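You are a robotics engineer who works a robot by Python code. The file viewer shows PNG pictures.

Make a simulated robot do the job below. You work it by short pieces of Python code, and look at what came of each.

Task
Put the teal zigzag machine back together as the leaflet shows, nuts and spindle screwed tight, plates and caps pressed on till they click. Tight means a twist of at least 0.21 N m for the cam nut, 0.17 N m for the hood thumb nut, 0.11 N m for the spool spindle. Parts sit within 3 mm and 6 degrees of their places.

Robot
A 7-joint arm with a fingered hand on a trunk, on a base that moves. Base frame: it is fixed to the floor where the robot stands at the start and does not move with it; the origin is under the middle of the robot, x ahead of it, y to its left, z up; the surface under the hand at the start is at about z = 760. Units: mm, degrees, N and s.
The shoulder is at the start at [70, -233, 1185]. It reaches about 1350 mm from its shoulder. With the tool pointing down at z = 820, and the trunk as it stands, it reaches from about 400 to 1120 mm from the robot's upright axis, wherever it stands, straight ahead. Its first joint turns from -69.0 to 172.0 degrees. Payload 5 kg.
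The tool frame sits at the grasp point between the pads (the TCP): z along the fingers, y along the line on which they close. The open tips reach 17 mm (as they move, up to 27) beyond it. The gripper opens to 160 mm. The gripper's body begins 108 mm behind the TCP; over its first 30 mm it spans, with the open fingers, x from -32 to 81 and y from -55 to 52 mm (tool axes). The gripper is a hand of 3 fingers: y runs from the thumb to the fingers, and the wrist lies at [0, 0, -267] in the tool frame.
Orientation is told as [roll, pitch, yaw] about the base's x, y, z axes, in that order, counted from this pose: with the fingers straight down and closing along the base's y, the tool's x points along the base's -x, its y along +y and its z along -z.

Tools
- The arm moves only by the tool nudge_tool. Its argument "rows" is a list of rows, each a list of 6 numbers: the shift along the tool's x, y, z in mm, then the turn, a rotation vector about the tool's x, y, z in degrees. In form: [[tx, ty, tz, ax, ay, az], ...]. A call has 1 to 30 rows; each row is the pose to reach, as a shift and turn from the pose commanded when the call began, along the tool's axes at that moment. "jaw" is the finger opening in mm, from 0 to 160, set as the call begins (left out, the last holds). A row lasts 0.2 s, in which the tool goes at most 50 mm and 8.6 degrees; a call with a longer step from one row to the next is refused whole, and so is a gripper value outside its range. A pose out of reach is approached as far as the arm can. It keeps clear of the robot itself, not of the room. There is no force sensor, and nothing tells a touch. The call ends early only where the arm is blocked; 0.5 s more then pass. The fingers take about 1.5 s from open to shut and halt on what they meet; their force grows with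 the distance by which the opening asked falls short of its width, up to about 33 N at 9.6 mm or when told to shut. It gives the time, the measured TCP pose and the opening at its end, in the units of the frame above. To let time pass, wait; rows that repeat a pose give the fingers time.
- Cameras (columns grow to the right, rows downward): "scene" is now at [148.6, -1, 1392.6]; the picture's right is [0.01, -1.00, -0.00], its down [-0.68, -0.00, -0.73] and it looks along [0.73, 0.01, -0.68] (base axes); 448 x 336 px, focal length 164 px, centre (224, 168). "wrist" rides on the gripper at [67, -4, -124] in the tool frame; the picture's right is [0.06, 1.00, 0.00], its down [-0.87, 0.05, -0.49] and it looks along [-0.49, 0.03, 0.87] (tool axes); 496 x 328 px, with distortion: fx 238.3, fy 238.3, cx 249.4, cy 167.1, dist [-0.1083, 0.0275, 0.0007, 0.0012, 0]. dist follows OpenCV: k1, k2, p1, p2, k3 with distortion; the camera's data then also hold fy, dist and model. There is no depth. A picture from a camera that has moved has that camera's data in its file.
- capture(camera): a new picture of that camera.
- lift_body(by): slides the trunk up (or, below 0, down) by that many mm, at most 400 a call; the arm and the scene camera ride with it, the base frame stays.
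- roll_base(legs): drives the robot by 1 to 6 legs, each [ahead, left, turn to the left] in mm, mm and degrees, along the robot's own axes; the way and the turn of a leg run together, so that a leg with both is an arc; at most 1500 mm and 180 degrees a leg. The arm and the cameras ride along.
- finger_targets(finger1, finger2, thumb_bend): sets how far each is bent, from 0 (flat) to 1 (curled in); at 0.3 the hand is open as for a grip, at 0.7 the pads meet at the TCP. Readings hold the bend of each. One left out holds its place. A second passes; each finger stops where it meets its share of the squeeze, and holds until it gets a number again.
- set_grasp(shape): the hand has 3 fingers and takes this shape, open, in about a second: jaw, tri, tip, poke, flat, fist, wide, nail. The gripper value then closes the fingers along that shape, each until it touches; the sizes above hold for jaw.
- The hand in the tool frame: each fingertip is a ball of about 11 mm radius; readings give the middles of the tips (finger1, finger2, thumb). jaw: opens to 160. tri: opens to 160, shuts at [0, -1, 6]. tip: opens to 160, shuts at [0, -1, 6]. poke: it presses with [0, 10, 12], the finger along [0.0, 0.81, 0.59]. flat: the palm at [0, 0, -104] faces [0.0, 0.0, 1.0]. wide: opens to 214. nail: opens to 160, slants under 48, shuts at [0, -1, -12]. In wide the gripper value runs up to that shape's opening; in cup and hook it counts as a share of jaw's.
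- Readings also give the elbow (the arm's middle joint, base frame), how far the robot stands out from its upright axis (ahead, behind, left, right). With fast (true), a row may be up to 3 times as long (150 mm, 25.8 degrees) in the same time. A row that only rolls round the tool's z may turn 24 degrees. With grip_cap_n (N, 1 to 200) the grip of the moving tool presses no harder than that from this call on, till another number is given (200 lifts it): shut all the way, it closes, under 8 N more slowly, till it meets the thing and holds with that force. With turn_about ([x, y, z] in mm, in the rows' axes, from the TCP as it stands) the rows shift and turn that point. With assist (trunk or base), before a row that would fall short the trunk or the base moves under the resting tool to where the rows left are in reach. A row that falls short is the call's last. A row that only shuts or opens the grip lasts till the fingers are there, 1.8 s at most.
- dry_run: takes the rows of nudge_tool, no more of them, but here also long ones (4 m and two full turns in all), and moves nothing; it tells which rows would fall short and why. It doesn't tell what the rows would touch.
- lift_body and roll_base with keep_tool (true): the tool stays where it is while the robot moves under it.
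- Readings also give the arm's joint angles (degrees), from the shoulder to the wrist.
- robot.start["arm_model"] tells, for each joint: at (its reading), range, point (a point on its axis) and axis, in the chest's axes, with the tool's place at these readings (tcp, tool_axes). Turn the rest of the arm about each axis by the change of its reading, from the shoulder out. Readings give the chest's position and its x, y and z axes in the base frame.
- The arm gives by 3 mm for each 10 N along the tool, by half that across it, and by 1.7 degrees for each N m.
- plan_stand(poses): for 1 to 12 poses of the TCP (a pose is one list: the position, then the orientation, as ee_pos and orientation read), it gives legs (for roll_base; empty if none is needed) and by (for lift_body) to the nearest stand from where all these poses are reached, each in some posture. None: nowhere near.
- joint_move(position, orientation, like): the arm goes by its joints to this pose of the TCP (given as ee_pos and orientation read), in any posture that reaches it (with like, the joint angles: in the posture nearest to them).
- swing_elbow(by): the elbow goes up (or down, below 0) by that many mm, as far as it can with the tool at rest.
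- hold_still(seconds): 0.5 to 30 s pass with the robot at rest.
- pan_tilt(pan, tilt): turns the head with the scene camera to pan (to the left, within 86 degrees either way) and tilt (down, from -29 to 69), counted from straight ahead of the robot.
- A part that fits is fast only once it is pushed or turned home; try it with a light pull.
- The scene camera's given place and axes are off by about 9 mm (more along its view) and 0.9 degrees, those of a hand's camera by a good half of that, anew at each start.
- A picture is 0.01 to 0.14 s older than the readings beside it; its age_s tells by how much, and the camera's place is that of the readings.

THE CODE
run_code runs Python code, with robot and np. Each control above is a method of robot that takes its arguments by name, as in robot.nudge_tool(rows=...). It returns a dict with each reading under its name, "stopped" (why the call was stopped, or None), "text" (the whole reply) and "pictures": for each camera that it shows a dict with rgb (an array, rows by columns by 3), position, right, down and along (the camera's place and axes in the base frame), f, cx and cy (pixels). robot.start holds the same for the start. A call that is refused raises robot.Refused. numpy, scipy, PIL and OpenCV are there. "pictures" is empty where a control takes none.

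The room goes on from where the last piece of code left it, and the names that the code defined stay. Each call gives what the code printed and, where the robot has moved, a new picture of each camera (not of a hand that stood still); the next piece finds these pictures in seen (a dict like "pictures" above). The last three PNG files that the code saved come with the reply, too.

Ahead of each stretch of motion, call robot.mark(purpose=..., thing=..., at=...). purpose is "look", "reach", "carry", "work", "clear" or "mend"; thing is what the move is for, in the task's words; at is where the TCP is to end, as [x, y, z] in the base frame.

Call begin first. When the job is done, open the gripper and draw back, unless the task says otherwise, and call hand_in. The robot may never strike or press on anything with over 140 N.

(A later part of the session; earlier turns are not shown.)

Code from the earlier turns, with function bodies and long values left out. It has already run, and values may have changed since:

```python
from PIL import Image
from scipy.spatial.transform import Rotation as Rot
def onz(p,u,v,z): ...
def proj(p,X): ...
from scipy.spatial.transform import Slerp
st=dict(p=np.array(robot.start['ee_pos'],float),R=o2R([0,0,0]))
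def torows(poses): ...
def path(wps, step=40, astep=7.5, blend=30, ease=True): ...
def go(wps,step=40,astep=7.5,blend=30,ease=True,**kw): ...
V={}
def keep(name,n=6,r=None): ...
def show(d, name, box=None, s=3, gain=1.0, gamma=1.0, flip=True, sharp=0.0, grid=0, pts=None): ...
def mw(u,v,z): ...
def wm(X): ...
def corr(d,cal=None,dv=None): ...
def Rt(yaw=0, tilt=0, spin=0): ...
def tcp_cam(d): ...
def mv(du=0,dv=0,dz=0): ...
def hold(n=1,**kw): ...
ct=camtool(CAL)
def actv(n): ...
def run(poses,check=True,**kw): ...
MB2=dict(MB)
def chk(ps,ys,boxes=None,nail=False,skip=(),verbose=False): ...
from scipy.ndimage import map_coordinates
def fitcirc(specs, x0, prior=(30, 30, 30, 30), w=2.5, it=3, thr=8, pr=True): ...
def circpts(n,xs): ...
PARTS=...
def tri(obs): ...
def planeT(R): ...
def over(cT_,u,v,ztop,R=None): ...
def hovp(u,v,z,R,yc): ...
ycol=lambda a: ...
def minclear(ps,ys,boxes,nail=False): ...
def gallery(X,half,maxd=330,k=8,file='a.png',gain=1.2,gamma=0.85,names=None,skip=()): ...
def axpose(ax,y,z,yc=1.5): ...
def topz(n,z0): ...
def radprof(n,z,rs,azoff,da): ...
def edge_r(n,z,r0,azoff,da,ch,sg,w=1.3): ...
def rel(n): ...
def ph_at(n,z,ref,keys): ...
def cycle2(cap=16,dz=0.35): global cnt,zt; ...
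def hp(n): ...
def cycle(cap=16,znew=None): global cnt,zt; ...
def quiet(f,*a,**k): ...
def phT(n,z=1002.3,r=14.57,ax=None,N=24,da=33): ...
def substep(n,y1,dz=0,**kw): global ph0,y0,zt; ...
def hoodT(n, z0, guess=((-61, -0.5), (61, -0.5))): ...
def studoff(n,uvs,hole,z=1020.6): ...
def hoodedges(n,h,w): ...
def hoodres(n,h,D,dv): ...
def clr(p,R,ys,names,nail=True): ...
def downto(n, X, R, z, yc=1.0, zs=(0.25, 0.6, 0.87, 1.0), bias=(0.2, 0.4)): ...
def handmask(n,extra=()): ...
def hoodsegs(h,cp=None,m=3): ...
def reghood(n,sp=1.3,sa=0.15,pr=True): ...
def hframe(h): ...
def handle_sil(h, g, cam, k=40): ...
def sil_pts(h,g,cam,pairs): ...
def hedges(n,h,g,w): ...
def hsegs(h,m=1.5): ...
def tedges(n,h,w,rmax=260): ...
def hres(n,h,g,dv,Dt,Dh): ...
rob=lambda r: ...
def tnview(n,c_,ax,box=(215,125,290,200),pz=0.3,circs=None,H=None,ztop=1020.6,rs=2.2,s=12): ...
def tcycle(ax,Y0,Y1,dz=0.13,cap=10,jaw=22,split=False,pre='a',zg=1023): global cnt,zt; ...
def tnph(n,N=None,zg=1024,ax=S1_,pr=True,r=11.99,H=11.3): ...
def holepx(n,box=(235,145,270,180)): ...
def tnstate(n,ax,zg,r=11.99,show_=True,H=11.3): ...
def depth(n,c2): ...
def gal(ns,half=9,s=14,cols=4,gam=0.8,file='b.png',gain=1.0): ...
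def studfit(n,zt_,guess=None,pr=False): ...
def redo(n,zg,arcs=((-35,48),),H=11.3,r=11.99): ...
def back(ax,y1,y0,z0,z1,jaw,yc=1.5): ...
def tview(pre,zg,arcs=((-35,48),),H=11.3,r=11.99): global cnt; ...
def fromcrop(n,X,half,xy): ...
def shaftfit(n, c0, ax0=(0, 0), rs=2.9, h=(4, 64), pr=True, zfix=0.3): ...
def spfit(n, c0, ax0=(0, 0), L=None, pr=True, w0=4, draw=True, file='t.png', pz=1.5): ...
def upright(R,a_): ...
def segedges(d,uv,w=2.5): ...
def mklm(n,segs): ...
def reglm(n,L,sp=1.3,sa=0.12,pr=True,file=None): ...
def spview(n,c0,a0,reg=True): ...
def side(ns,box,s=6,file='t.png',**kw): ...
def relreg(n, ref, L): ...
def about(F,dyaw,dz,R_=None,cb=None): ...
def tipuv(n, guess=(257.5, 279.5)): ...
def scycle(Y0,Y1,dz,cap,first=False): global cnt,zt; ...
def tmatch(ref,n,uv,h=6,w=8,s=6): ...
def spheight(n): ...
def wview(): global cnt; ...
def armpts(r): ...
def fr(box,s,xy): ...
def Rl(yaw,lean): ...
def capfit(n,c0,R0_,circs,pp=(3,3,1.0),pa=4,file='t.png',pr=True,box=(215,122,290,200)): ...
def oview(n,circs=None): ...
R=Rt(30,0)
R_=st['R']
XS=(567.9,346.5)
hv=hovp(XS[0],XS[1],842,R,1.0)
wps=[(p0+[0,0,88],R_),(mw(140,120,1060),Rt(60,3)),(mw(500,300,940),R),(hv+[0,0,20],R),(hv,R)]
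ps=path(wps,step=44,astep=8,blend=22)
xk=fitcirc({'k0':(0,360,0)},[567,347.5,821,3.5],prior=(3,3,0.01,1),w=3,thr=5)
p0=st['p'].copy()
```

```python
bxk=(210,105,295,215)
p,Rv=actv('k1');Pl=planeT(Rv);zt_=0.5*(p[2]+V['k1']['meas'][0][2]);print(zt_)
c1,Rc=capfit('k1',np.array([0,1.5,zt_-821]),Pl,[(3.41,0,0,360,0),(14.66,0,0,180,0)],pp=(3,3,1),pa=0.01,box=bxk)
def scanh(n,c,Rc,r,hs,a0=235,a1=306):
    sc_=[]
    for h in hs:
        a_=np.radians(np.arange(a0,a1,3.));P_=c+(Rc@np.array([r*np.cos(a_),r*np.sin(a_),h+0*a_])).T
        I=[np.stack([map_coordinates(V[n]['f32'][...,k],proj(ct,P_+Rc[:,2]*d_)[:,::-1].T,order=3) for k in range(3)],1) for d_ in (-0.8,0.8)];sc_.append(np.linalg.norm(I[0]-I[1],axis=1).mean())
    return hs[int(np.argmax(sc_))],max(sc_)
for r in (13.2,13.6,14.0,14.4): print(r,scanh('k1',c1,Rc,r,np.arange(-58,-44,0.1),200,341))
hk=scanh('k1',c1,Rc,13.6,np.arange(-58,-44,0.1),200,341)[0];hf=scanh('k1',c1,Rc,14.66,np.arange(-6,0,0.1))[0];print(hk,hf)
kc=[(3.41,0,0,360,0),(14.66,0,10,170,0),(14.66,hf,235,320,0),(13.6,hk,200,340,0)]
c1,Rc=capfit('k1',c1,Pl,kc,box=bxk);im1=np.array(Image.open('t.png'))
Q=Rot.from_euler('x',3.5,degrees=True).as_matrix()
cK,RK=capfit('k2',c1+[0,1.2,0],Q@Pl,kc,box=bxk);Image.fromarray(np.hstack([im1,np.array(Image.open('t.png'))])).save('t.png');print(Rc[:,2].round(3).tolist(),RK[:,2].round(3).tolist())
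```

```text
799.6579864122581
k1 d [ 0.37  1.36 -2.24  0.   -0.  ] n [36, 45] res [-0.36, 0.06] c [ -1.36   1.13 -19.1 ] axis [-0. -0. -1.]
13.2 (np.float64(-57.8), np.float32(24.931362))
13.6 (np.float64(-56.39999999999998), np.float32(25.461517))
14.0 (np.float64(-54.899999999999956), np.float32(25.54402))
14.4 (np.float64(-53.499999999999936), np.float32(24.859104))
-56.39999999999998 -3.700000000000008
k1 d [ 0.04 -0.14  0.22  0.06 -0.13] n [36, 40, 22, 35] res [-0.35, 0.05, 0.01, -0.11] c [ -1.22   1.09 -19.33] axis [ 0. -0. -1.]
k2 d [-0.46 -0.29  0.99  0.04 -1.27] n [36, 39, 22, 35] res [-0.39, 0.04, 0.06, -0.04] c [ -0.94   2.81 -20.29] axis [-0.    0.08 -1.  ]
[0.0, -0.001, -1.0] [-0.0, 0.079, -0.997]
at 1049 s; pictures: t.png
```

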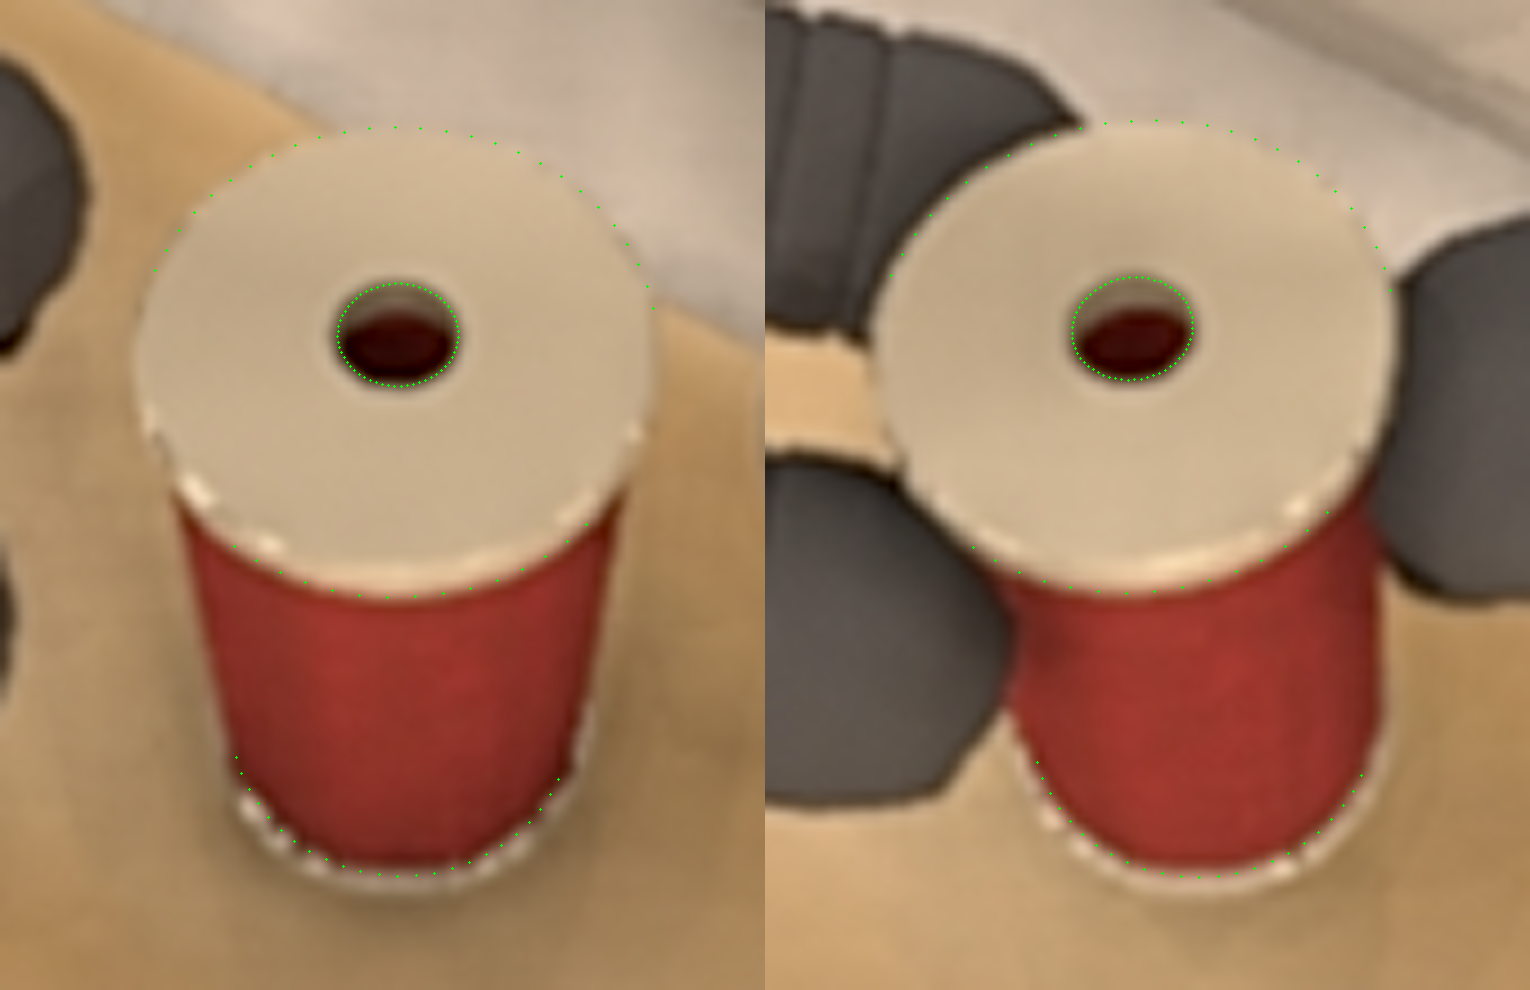

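```python
X0=mw(567.9,346.5,795)
ob={n:fromcrop(n,X0,42,xy) for n,xy in dict(w5=(211,62),w1=(206,72),z1=(231,189),z2=(241,194),u2=(193,56)).items()}
ob['k0']=proj(corr(V['k0']),mw(*xk[:3]))[0];ob['k1']=proj(ct,c1[None])[0]
X=tri(ob);p,Rv=actv('k1');print(Rv.T@(X-p),ct['position'])
X=tri({k:ob[k] for k in ('w5','w1','z1','z2','u2')})
for n in ('k0','k1'):
    for z in (821,823,825): print(n,z,wm(onz(corr(V[n]),*ob[n],z)).round(1),end=' ')
    print(wm(tcp_cam(V[n])[0]).round(1),wm(V[n]['meas'][0]).round(1))
```

```text
[567.2 346.1 821.9] [[0.3, 0.3], [-0.1, 0.7], [0.2, 0.8], [1.3, 1.8], [-0.4, -0.4], [-0.8, -0.8], [-1.9, 1.2]]
[  0.26   0.03 -22.86] [  63.16   -3.28 -122.18]
[567.5 346.3 821.9] [[0.0, 0.1], [-0.4, 0.5], [-0.1, 0.2], [0.9, 1.1], [-0.8, -0.4]]
k0 821 [566.2 346.7 821. ] k0 823 [566.7 345.9 823. ] k0 825 [567.2 345.2 825. ] [569.7 345.2 841.8] [569.6 344.3 841.8]
k1 821 [566.5 345.5 821. ] k1 823 [567.2 344.5 823. ] k1 825 [567.9 343.4 825. ] [567.2 346.4 799. ] [567.8 345.6 800.3]
at 1049 s; pictures: none, as the robot has not moved
```

```python
PARTS.pop('spool')
k=0.963;cam=np.array(ct['position'],float);cK=cam+k*(cK-cam);HK=55.2
kc=[(3.43,0,0,360,0),(14.66*k,0,10,170,0),(14.66*k,hf*k,235,320,0),(13.6*k,hk*k,200,340,0)]
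cK,RK=capfit('k2',cK,RK,kc,box=bxk,pp=(3,3,0.3));cbK=cK-HK*RK[:,2];print(cbK)
R2=upright(Rt(90,0),RK[:,2]);SPa=(145.7,4.2)
hv,_=over(cbK,SPa[0]-0.3,SPa[1]-1.8,1037.3+4.5,R2)
p0=st['p'].copy()
wps=[(p0+[0,0,50],R),(mw(330,170,1060),upright(Rt(70,0),RK[:,2])),(hv+mv(18,10,14),R2),(hv+[0,0,8],R2),(hv,R2)]
ps=path(wps,step=36,blend=25);chk(ps,(18,18,-22),nail=True)
print([wm(p+R_@cbK).round(0).tolist() for p,R_ in ps])
assert minclear(ps,(18,18,-22),MB2,nail=True)>10
run(ps);keep('k3');V['k3']['dv']=np.zeros(6);print(st['r']['fingertips'])
c3,R3_=capfit('k3',cK,RK,kc,box=bxk,pp=(3,3,0.5));print(R3_[:,2].round(3).tolist())
show(V['k3'],'a.png',(215,70,285,150),12,gain=1.1,gamma=0.9,sharp=0.4,pts=circpts('k3',[(SPa[0],SPa[1],968,12.4),(SPa[0],SPa[1],968,2.9)])[::2])
```

```text
k2 d [-0.03  0.02 -0.04 -0.04 -0.02] n [36, 39, 22, 35] res [-0.12, 0.02, 0.03, -0.04] c [  1.41   2.6  -24.02] axis [-0.    0.08 -1.  ]
[ 1.46 -1.8  31.01]
20 rows [(37.0, 'shaft', 'th0', 19), (37.3, 'wall', 'palm', 0), (69.0, 'nutR', 'f20', 19), (72.4, 'board', 'th0', 0), (76.2, 'hood', 'f20', 19), (78.4, 'table', 'th0', 0), (93.4, 'leaflet', 'f11', 15)]
[[569.0, 348.0, 807.0], [563.0, 344.0, 838.0], [543.0, 328.0, 859.0], [519.0, 311.0, 878.0], [496.0, 293.0, 897.0], [472.0, 275.0, 915.0], [449.0, 258.0, 934.0], [426.0, 240.0, 953.0], [402.0, 222.0, 972.0], [379.0, 205.0, 991.0], [355.0, 187.0, 1009.0], [332.0, 169.0, 1026.0], [307.0, 146.0, 1033.0], [282.0, 123.0, 1037.0], [257.0, 99.0, 1041.0], [231.0, 76.0, 1045.0], [206.0, 52.0, 1049.0], [181.0, 29.0, 1053.0], [155.0, 8.0, 1053.0], [145.0, 2.0, 1042.0]]
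t=1054.1 pos=[554.2, 169.4, 1072.0] ori=[4.5, 0.0, 104.1] w=15.2 stop=None err [ 3.22 -0.18 -0.85] [-0.03 -0.09 -0.2 ]
[[15.1, 17.8, -12.6], [-14.9, 14.2, -10.8], [0.0, -21.9, -12.7]]
k3 d [ 0.53  0.55 -0.14 -0.68  1.05] n [36, 39, 9, 34] res [0.03, -0.05, 0.27, -0.1] c [  0.87   2.06 -23.92] axis [-0.01  0.06 -1.  ]
[-0.013, 0.062, -0.998]
at 1054 s; pictures: scene, wrist, t.png, a.png
```

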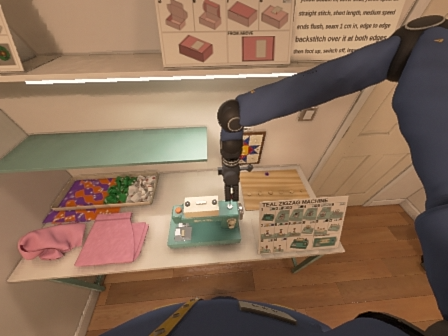

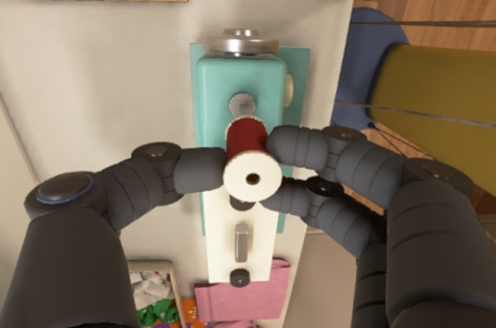

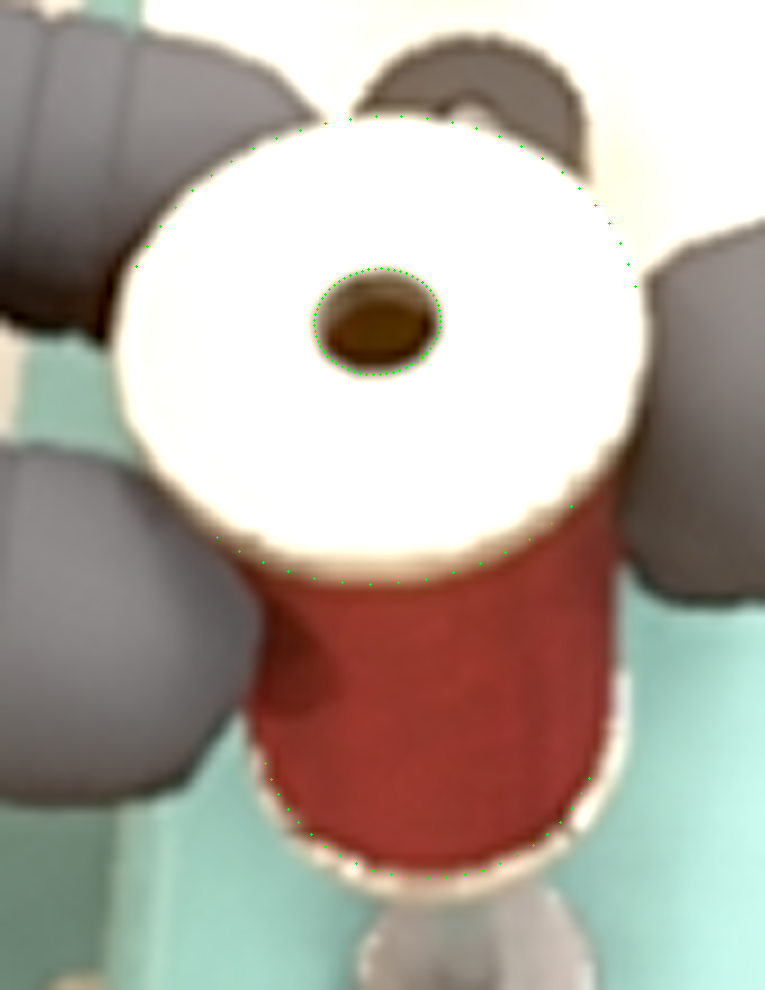

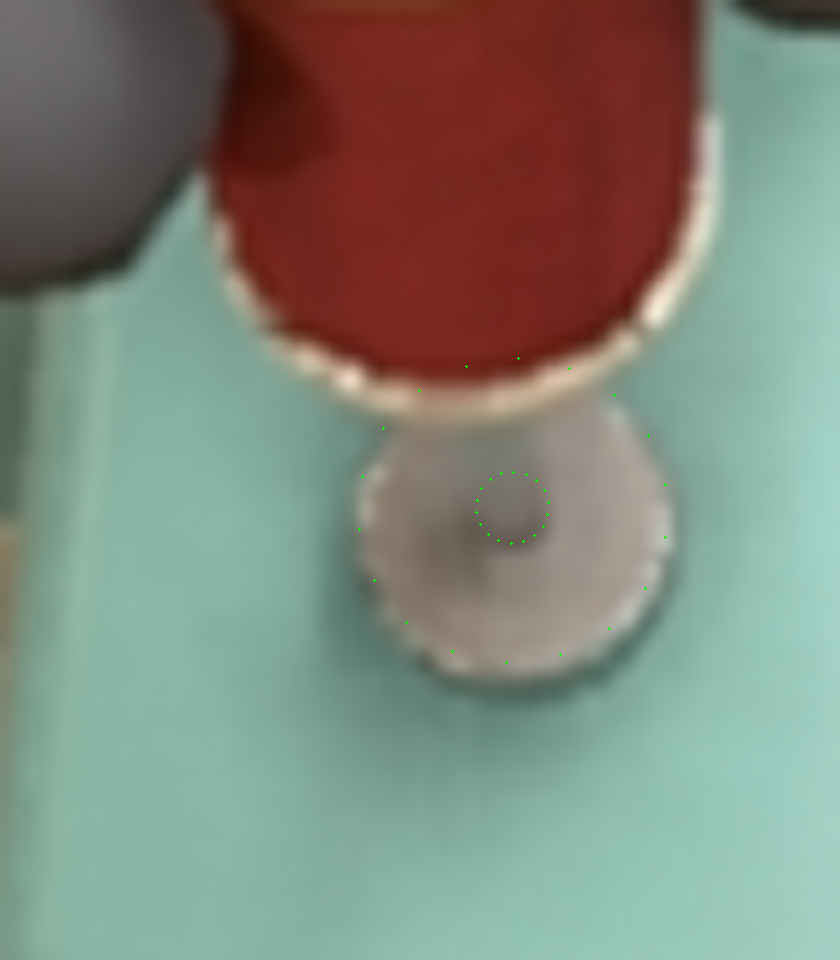

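```python
def kview(n,new=True,base=True):
    global cK,RK
    if new: keep(n)
    V[n]['dv']=np.r_[0.5*(V[n]['meas'][0]-tcp_cam(V[n])[0]),0,0,0]
    cK,RK=capfit(n,cK,RK,kc,box=bxk,pp=(3,3,0.5),pr=False);p,Rv=actv(n);hb=wm(p+Rv@(cK-HK*RK[:,2]));tp=wm(p+Rv@cK)
    xb=None
    if base:
        xb=fitcirc({n:(-115,115,0)},[SPa[0]+0.4,SPa[1],967.7,13.0],prior=(3,3,0.01,0.5),w=2,thr=5,pr=True)
        show(V[n],'a.png',(215,70,285,150),12,gain=1.1,gamma=0.9,sharp=0.4,pts=circpts(n,[tuple(xb),(xb[0],xb[1],967.7,2.9)])[::2])
    print('c',cK.round(2),RK[:,2].round(3).tolist(),'foot',hb.round(2),'top',tp.round(2),'tcp',wm(p).round(1),'cmd',wm(st['p']).round(1),st['r']['fingertips']);return hb,tp,xb
cK,RK=c3,R3_
hb,tp,xb=kview('k3',new=False)
```

```text
circle [146.74   4.42 967.7   12.48] D=25.0 n [46] rms px 0.24
c [  0.82   2.05 -23.87] [-0.013, 0.061, -0.998] foot [ 146.53    4.91 1040.66] top [ 145.68    5.82 1095.84] tcp [ 144.9    6.  1071.9] cmd [ 144.     3.1 1072.9] [[15.1, 17.8, -12.6], [-14.9, 14.2, -10.8], [0.0, -21.9, -12.7]]
at 1054 s; pictures: t.png, a.png
```

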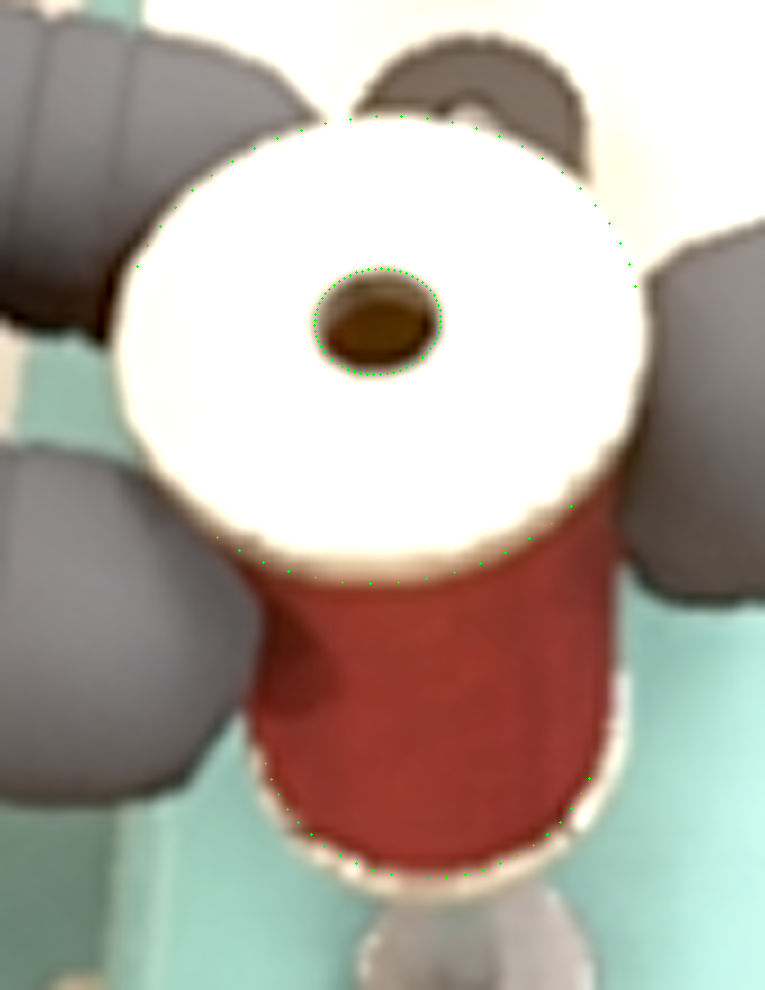

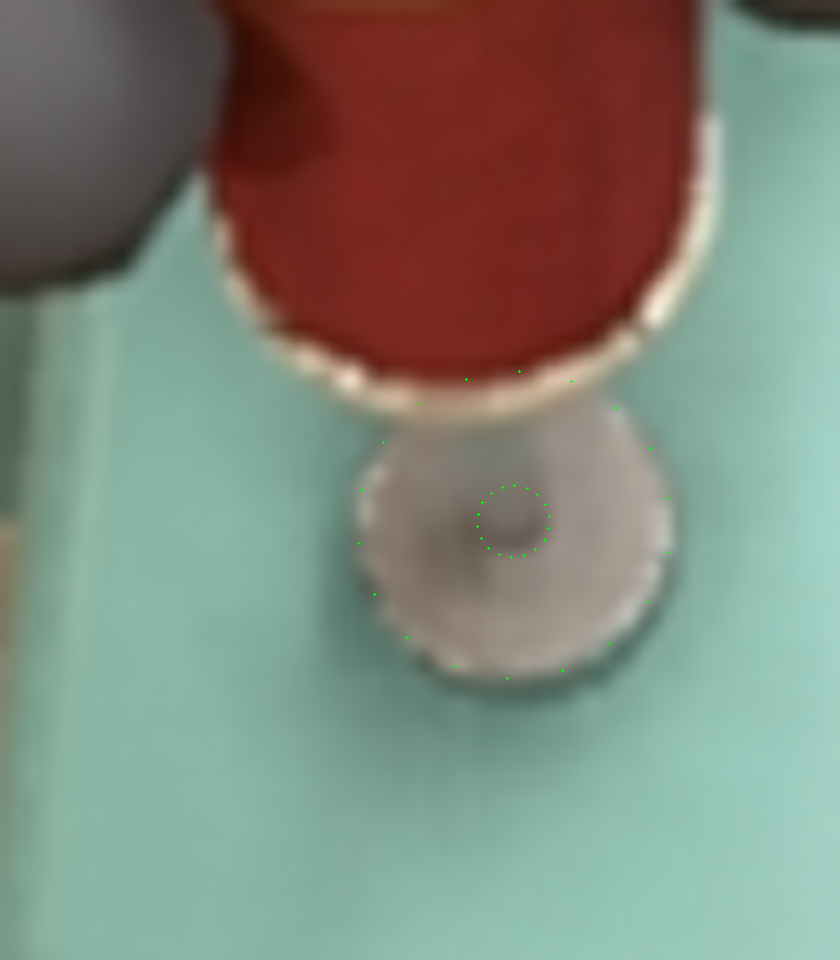

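```python
p0=st['p'].copy()
run([(p0+mv(0,-0.5,-2.5),R2),(p0+mv(0,-0.5,-6),R2),(p0+mv(0,-0.5,-9.5),R2)])
hb,tp,xb=kview('k4')
```

```text
t=1055.8 pos=[553.0, 170.6, 1064.1] ori=[4.5, 0.0, 104.0] w=15.4 stop=None err [2.5  1.14 0.75] [-0.03 -0.09 -0.3 ]
circle [146.46   4.15 967.7   12.4 ] D=24.8 n [46] rms px 0.25
c [ -0.26   1.74 -22.58] [-0.025, 0.054, -0.998] foot [ 145.15    3.78 1032.01] top [ 143.67    5.05 1087.17] tcp [ 144.     5.  1064.5] cmd [ 144.     2.6 1063.4] [[15.1, 17.8, -12.6], [-14.9, 15.4, -12.0], [0.0, -21.9, -12.7]]
at 1056 s; pictures: scene, wrist, t.png, a.png
```

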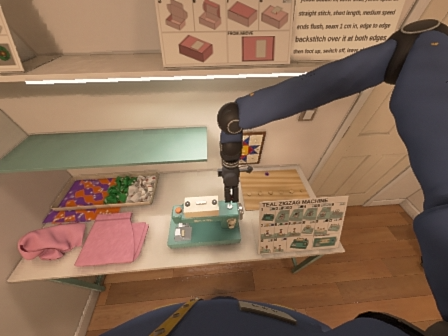

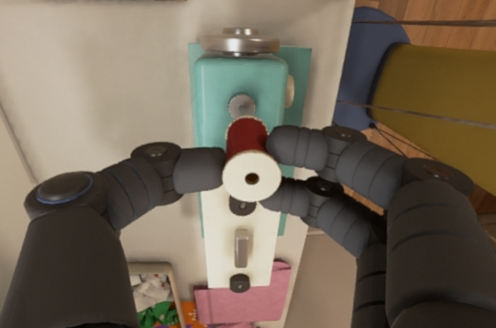

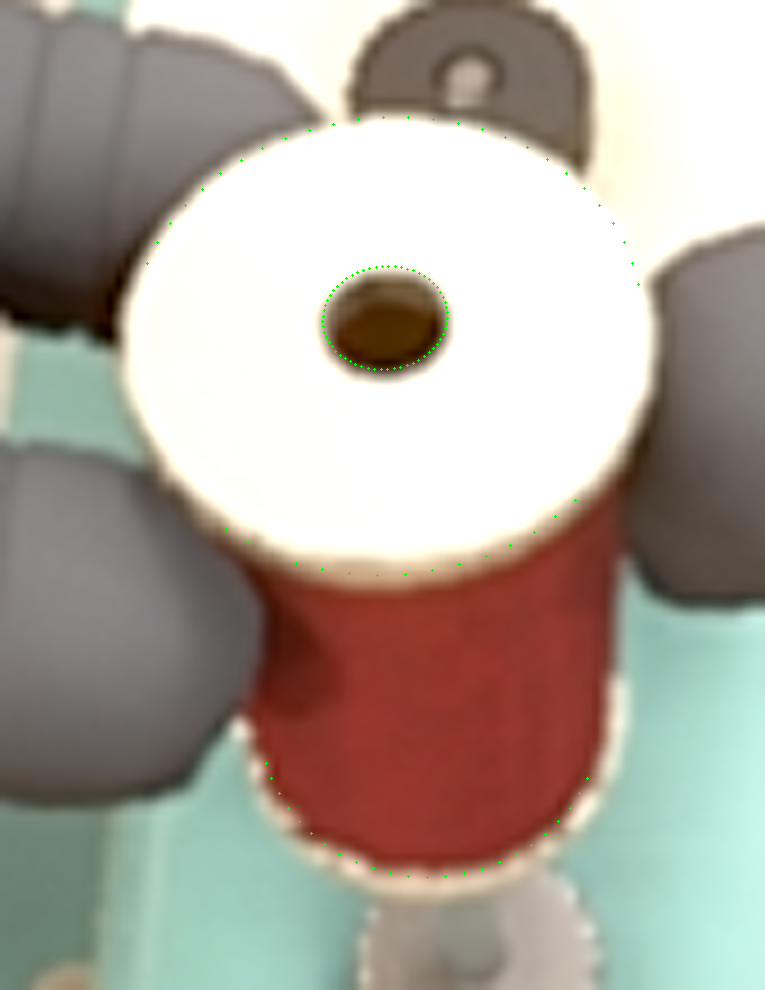

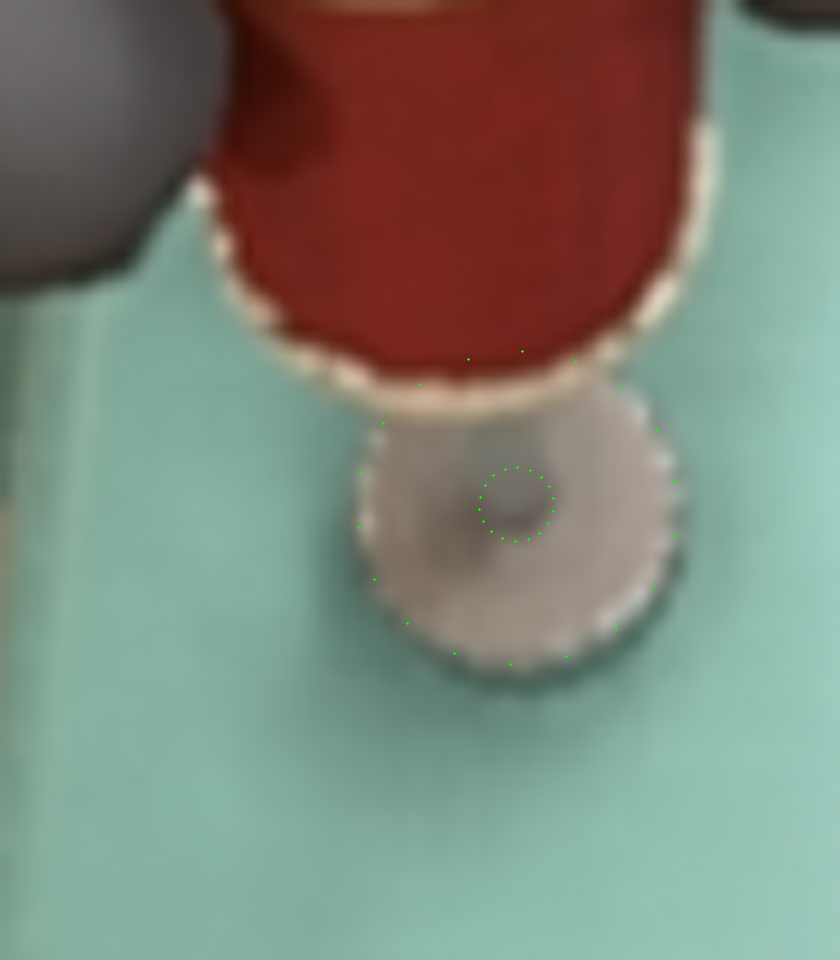

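```python
p0=st['p'].copy();R3=upright(Rt(90,0),np.array([-0.012,0.058,-0.998]))
cKm=np.array([0.9,1.8,-23.7]);cbm=cKm-HK*np.array([-0.012,0.058,-0.998])
f0=p0+R2@cbm;print(wm(f0))
sl=Slerp([0,1],Rot.from_matrix(np.array([R2,R3])));ps=[]
for z,t in ((1026,0.6),(1015,1),(1001,1),(987,1),(976,1),(970.5,1),(968.0,1)):
    Rz=sl(t).as_matrix();ps.append((np.r_[(f0+mv(0.2,0.3*t,0))[:2],z]-Rz@cbm,Rz))
chk(ps,(26,26,-28),nail=True,skip=('shaft',))
run(ps,jaw=0,grip_cap_n=6)
keep('k5');V['k5']['dv']=np.zeros(6);print(st['r']['fingertips'],wm(tcp_cam(V['k5'])[0]).round(1),wm(V['k5']['meas'][0]).round(1),wm(st['p']).round(1))
side(['k4','k5'],(210,95,295,225),7,gain=1.0,gamma=1.0,sharp=0.5)
```

```text
[ 145.5     1.47 1031.95]
7 rows [(29.7, 'hood', 'f20', 6), (31.8, 'spin', 'th0', 6), (37.6, 'nutR', 'f20', 6), (42.1, 'arm', 'th0', 6), (42.1, 'col', 'th0', 6), (51.9, 'wheel', 'f10', 6), (86.9, 'handle', 'f20', 4)]
t=1057.5 pos=[551.4, 170.8, 999.3] ori=[3.5, -0.4, 104.1] w=15.5 stop=None err [ 1.14  1.97 -0.13] [-0.32  0.1  -0.18]
[[15.1, 17.8, -12.6], [-14.9, 15.4, -12.0], [0.5, -22.5, -12.4]] [145.    3.5 999.7] [142.9   3.8 999.3] [144.5   2.2 999.4]
at 1058 s; pictures: scene, wrist, t.png
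```

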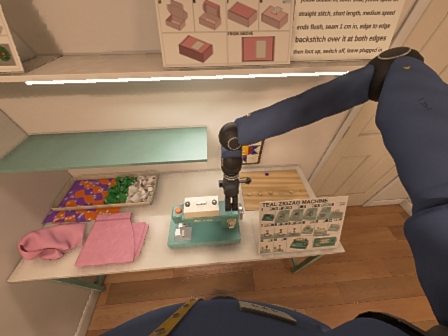

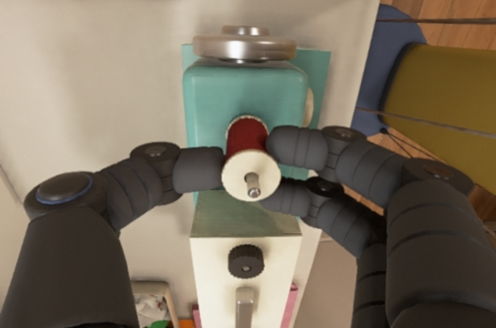

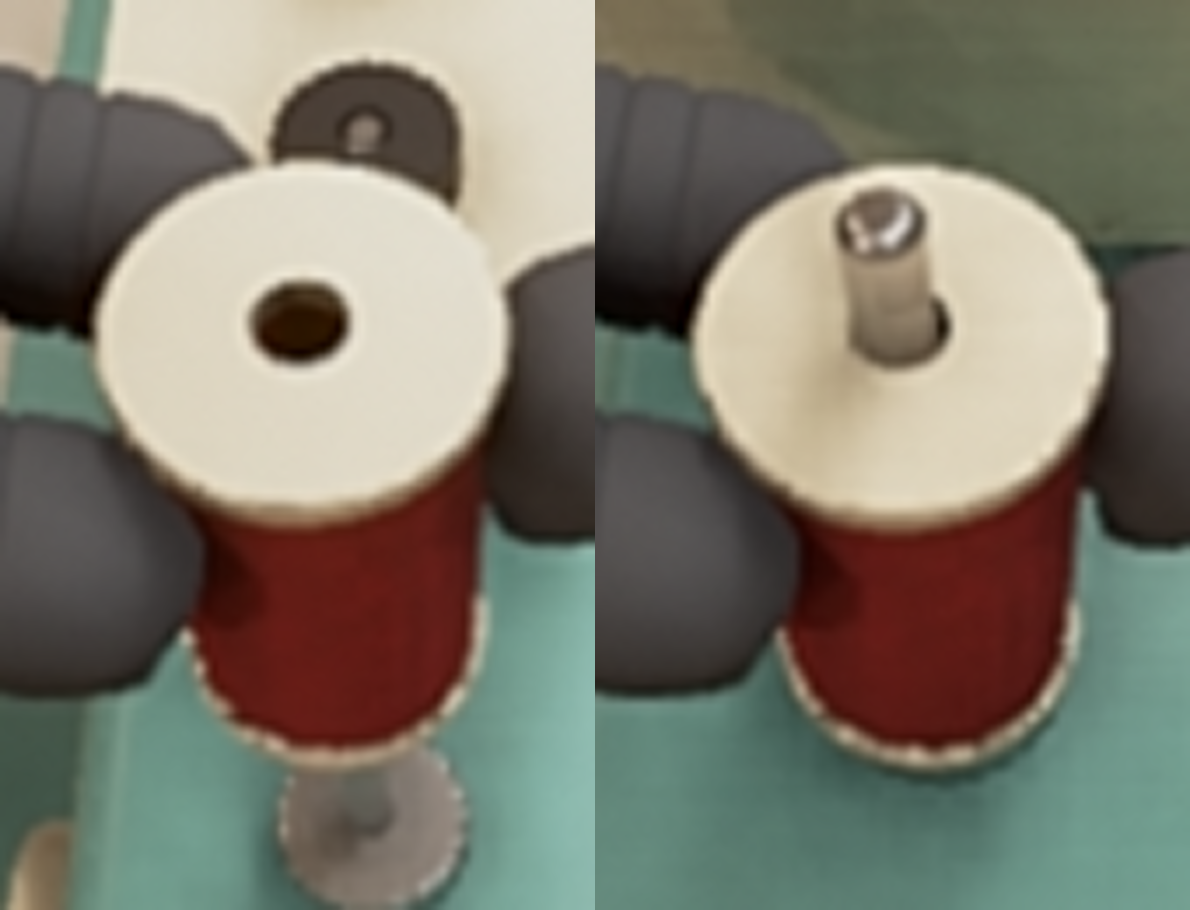

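```python
gallery(mw(452,351,774),32,names=['o0','o1','o2','w1','w5','u1','u2','r1','a1','k0'],k=8,file='b.png',gain=1.5)
X0=mw(452,351,774)
```

```text
[(201, 'o2'), (213, 'o0'), (250, 'k0'), (302, 'w5'), (306, 'u2'), (307, 'w1'), (313, 'u1')]
at 1058 s; pictures: b.png
```

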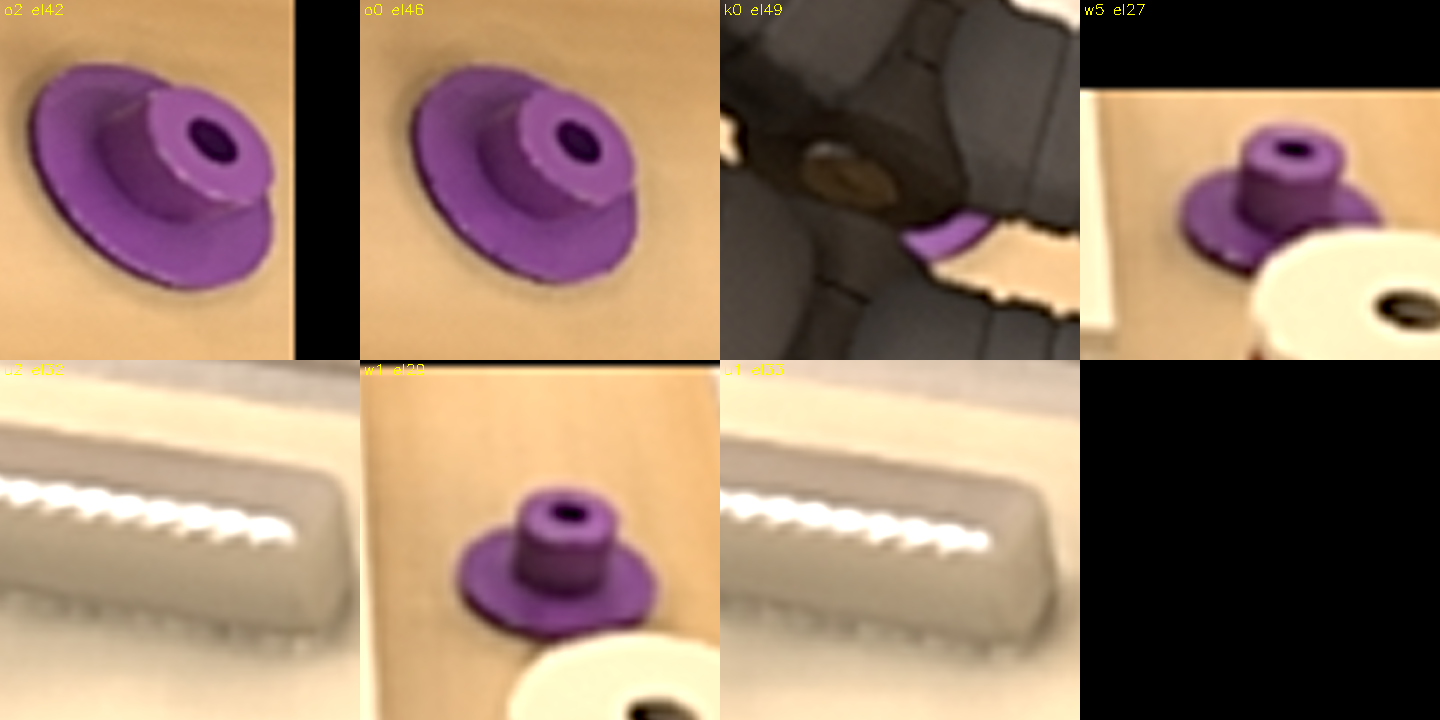

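```python
ob={n:fromcrop(n,X0,32,xy) for n,xy in dict(o2=(213,140),o0=(218,142),w5=(213,149),w1=(208,152)).items()}
X=wm(tri(ob))
xh=fitcirc({n:(0,360,0) for n in ('o0','o2','w1','w5')},[X[0],X[1],X[2],3],prior=(3,3,3,1),w=2,thr=5)
xt=fitcirc({'o0':(150,300,0),'o2':(150,300,0),'w1':(110,250,0)},[xh[0],xh[1],xh[2],8.5],prior=(0.1,0.1,0.1,2),w=2.5,thr=5)
xf=fitcirc({'o0':(60,330,0),'o2':(60,330,0),'w1':(60,130,0)},[xh[0],xh[1],770,16.5],prior=(0.2,0.2,3,2),w=3,thr=5)
ims=[]
for n in ('o0','o2','w1','w5'):
    uv_=proj(corr(V[n]),X0)[0];h=30*238/np.linalg.norm(V[n]['position']-X0)
    show(V[n],'t.png',(uv_[0]-h,uv_[1]-h,uv_[0]+h,uv_[1]+h),9,gain=1.6,gamma=0.8,sharp=0.5,pts=circpts(n,[tuple(xh),tuple(xt),tuple(xf),(xt[0],xt[1],771,xt[3])])[::2]);ims.append(np.array(Image.open('t.png').resize((560,560),Image.LANCZOS)))
Image.fromarray(np.vstack([np.hstack(ims[:2]),np.hstack(ims[2:])])).save('t.png')
```

```text
[453.9 354.5 779.8] [[-1.0, 0.0], [0.8, 0.0], [0.3, -0.1], [-0.2, 0.0]]
circle [453.71 354.54 779.65   2.92] D=5.8 n [68, 72, 72, 72] rms px 0.55
circle [453.85 354.49 778.96   8.09] D=16.2 n [29, 30, 22] rms px 0.68
circle [453.59 354.42 768.34  16.25] D=32.5 n [51, 47, 14] rms px 0.69
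at 1058 s; pictures: t.png
```

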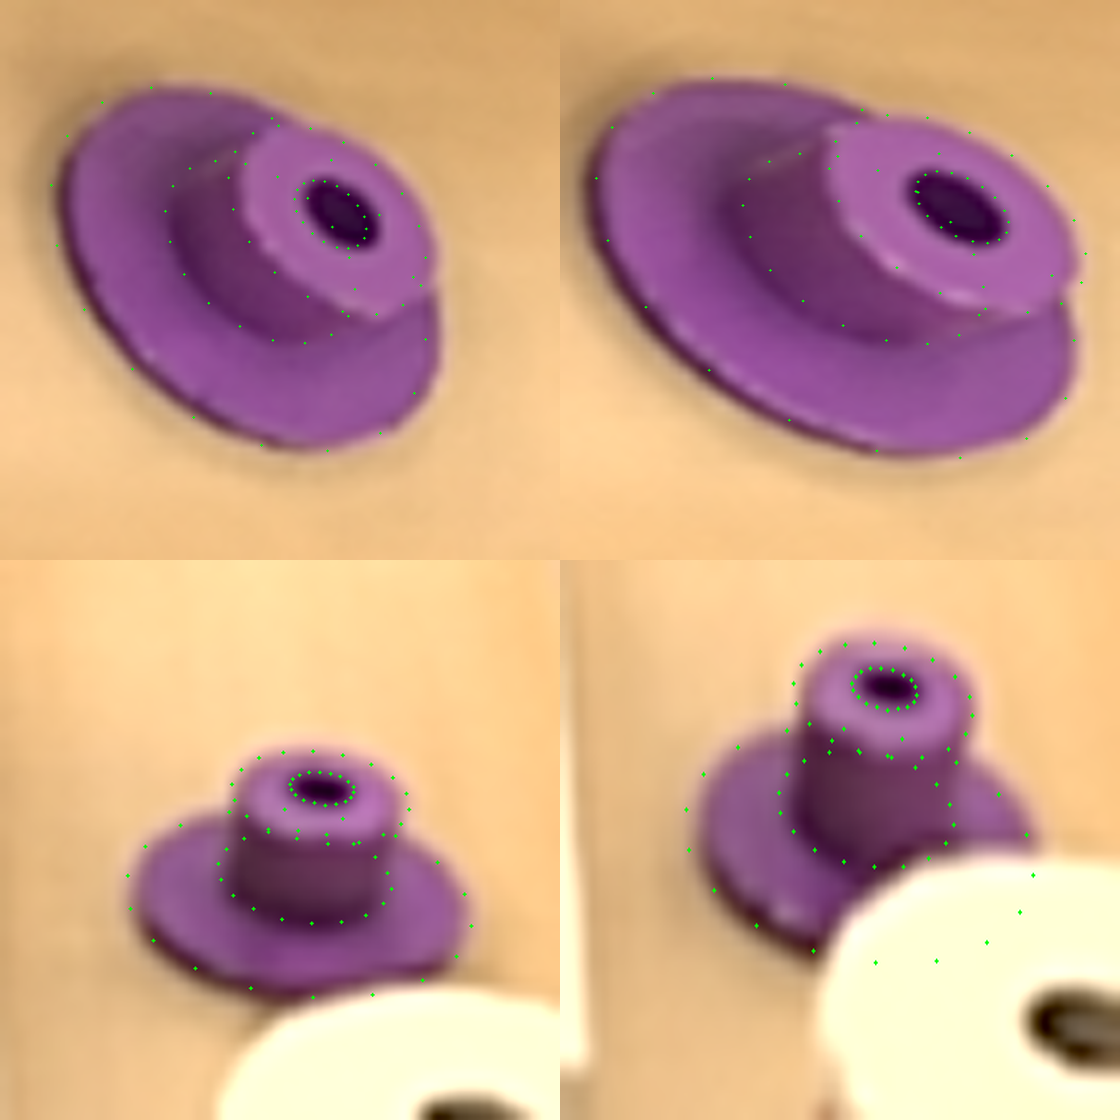

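```python
MB2['spool']=((131,-11,968),(160.5,19,1023.5))
R=Rt(20,0);p0=st['p'].copy();R_=st['R'];XP_=(453.7,354.5)
hv=hovp(XP_[0],XP_[1],806,R,1.0)
wps=[(p0+[0,0,62],R_),(mw(250,150,1030),Rt(60,0)),(hv+[0,0,60],R),(hv,R)]
ps=path(wps,step=44,astep=8,blend=20);chk(ps[1:],(26,26,-26),nail=True);chk([(hv-[0,0,35],R)],(26,26,-26),nail=True,skip=('board','table'))
assert minclear(ps[1:],(26,26,-26),MB2,nail=True)>10
robot.mark(purpose='clear',thing='spool',at=list(map(float,p0+[0,0,48])))
run([(p0,R_),(p0,R_),(p0+[0,0,8],R_),(p0+[0,0,28],R_),(p0+[0,0,48],R_)],jaw=32)
keep('k6');V['k6']['dv']=np.zeros(6);show(V['k6'],'b.png',(205,85,295,185),8,gain=1.0,sharp=0.4)
robot.mark(purpose='reach',thing='purple cap',at=list(map(float,hv-[0,0,35])))
go(wps,step=44,astep=8,blend=20,jaw=26,grip_cap_n=6)
keep('v0');V['v0']['dv']=np.zeros(6);print(st['r']['fingertips'])
show(V['v0'],'a.png',(200,90,300,190),8,gain=1.4,gamma=0.8,sharp=0.4,pts=circpts('v0',[(XP_[0],XP_[1],779.6,2.92),(XP_[0],XP_[1],768.5,16.2)])[::2])
```

```text
15 rows [(20.3, 'shaft', 'f20', 1), (30.1, 'frame', 'wrist', 14), (33.4, 'spool', 'f20', 1), (36.1, 'wall', 'palm', 14), (40.3, 'board', 'th0', 14), (46.3, 'table', 'th0', 14), (60.1, 'nutR', 'f20', 0)]
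1 rows [(30.1, 'frame', 'wrist', 0), (36.1, 'wall', 'palm', 0), (300.6, 'bedR', 'f12', 0), (303.1, 'wheel', 'f12', 0), (309.6, 'leaflet', 'cam', 0), (322.4, 'col', 'f12', 0), (331.1, 'arm', 'f12', 0)]
t=1059.8 pos=[550.5, 168.7, 1048.8] ori=[3.3, -0.6, 104.0] w=30.9 stop=None err [ 0.24 -0.13  1.37] [-0.08 -0.05 -0.28]
t=1063.3 pos=[971.4, -45.0, 806.0] ori=[0.0, 0.2, 34.0] w=26.0 stop=None err [ 2.82 -0.42  0.  ] [-0.11  0.17 -0.3 ]
[[15.8, 23.9, -12.3], [-14.9, 23.7, -10.3], [-0.7, -25.3, -13.6]]
at 1063 s; pictures: scene, wrist, b.png, a.png
```

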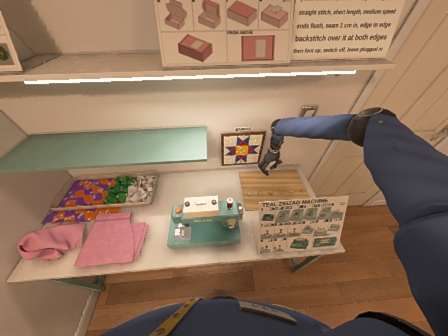

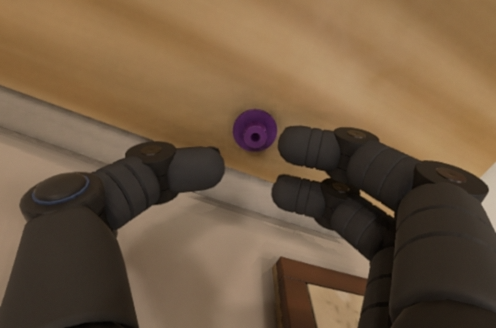

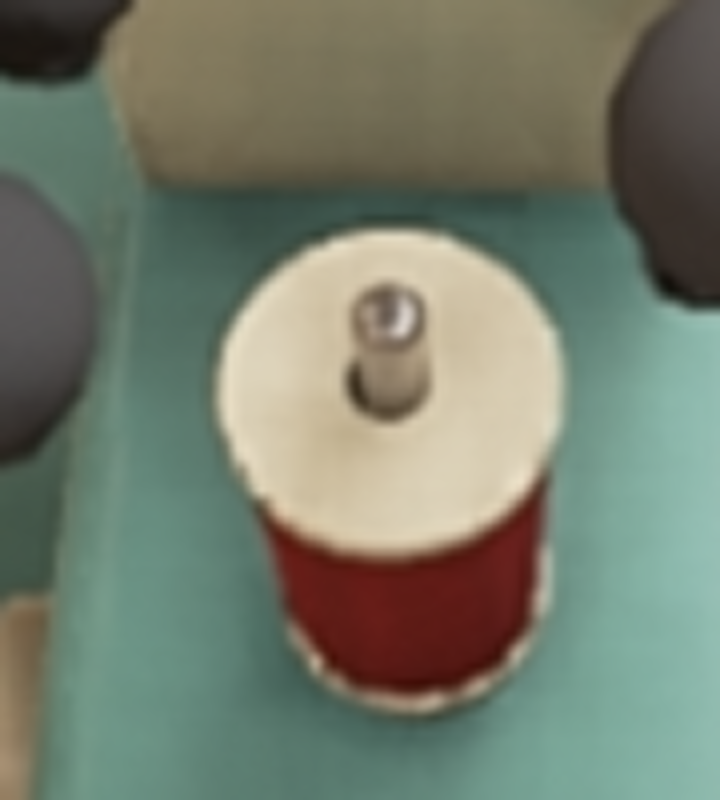

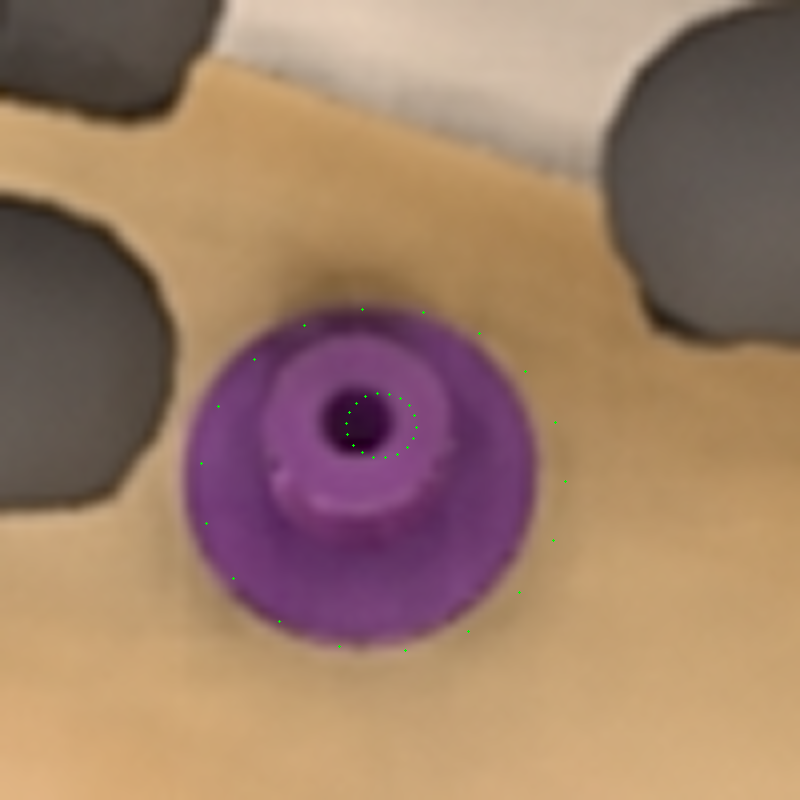

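```python
xh=fitcirc({'v0':(0,360,0)},[451.7,354,779.6,2.92],prior=(3,3,0.01,0.5),w=2.5,thr=4)
xf=fitcirc({'v0':(0,360,0)},[xh[0],xh[1],769,16.1],prior=(3,3,0.01,1),w=2.5,thr=4)
downto('v0',mw(*xh[:3]),R,769.9,yc=3.0)
keep('v1');V['v1']['dv']=np.zeros(6);p,Rv=actv('v1');Pl=planeT(Rv);print(wm(p))
bxv=(215,118,295,198)
c1,Rc=capfit('v1',np.array([0,3.3,-8.6]),Pl,[(2.92,0,0,360,0),(xf[3],-10.4,-20,200,0),(xf[3],-11.6,200,340,0)],pp=(3,3,1.5),pa=0.01,box=bxv)
```

```text
circle [451.66 354.01 779.6    3.02] D=6.0 n [72] rms px 0.06
circle [451.85 353.81 769.    15.96] D=31.9 n [72] rms px 0.24
t=1064.5 pos=[968.6, -43.1, 770.9] ori=[-0.1, 0.1, 34.1] w=26.0 stop=None err [1.04 1.47 1.  ] [-0.14  0.03 -0.2 ]
[[15.8, 23.9, -12.3], [-14.9, 23.7, -10.3], [-0.7, -25.3, -13.6]]
[454.91 355.06 771.12]
v1 d [ 0.84 -0.89  1.11 -0.   -0.  ] n [36, 45, 33] res [-0.3, 0.15, -0.05] c [ 0.89  2.46 -9.71] axis [ 0.  0. -1.]
at 1064 s; pictures: scene, wrist, t.png
```

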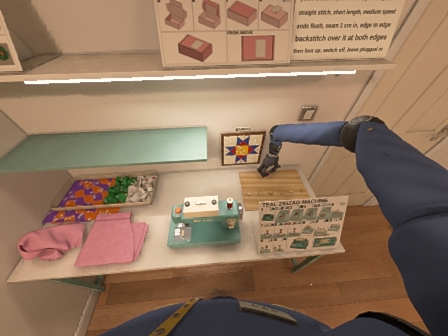

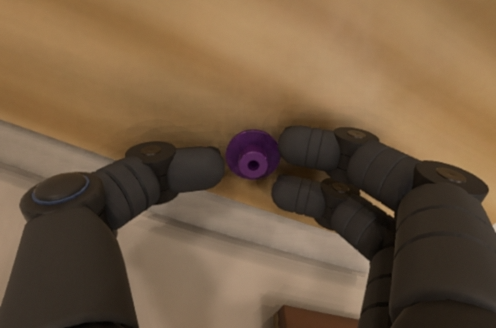

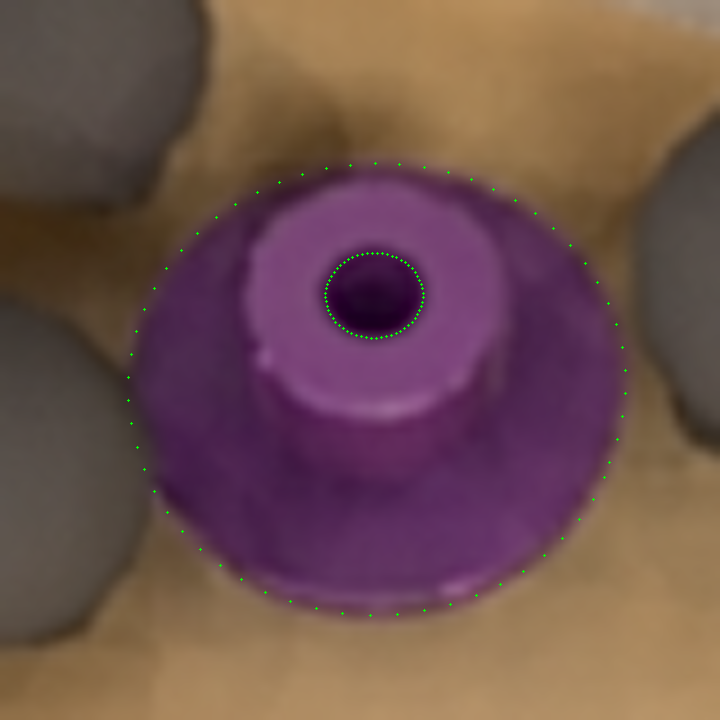

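```python
hold(2,jaw=0,grip_cap_n=6);print(st['r']['fingertips'])
robot.mark(purpose='carry',thing='purple cap',at=list(map(float,mw(145.5,4.2,1027))))
p0=st['p'].copy();run([(p0+[0,0,z],R) for z in (4,11,20)]);print(st['r']['fingertips'])
keep('v2');V['v2']['dv']=np.zeros(6)
side(['v1','v2'],bxv,8,gain=1.6,gamma=0.8,sharp=0.5)
```

```text
t=1066.3 pos=[968.8, -42.8, 770.4] ori=[-0.1, 0.1, 34.1] w=2.5 stop=None err [1.24 1.77 0.5 ] [-0.14  0.03 -0.2 ]
[[14.4, 11.7, -12.8], [-15.4, 9.1, -12.0], [-0.7, -13.8, -14.9]]
t=1067.3 pos=[969.3, -44.5, 791.2] ori=[-0.1, 0.0, 34.0] w=1.1 stop=None err [1.74 0.07 1.3 ] [-0.08 -0.06 -0.3 ]
[[14.4, 11.7, -12.8], [-15.5, 7.6, -12.0], [-0.7, -13.8, -14.9]]
at 1067 s; pictures: scene, wrist, t.png
```

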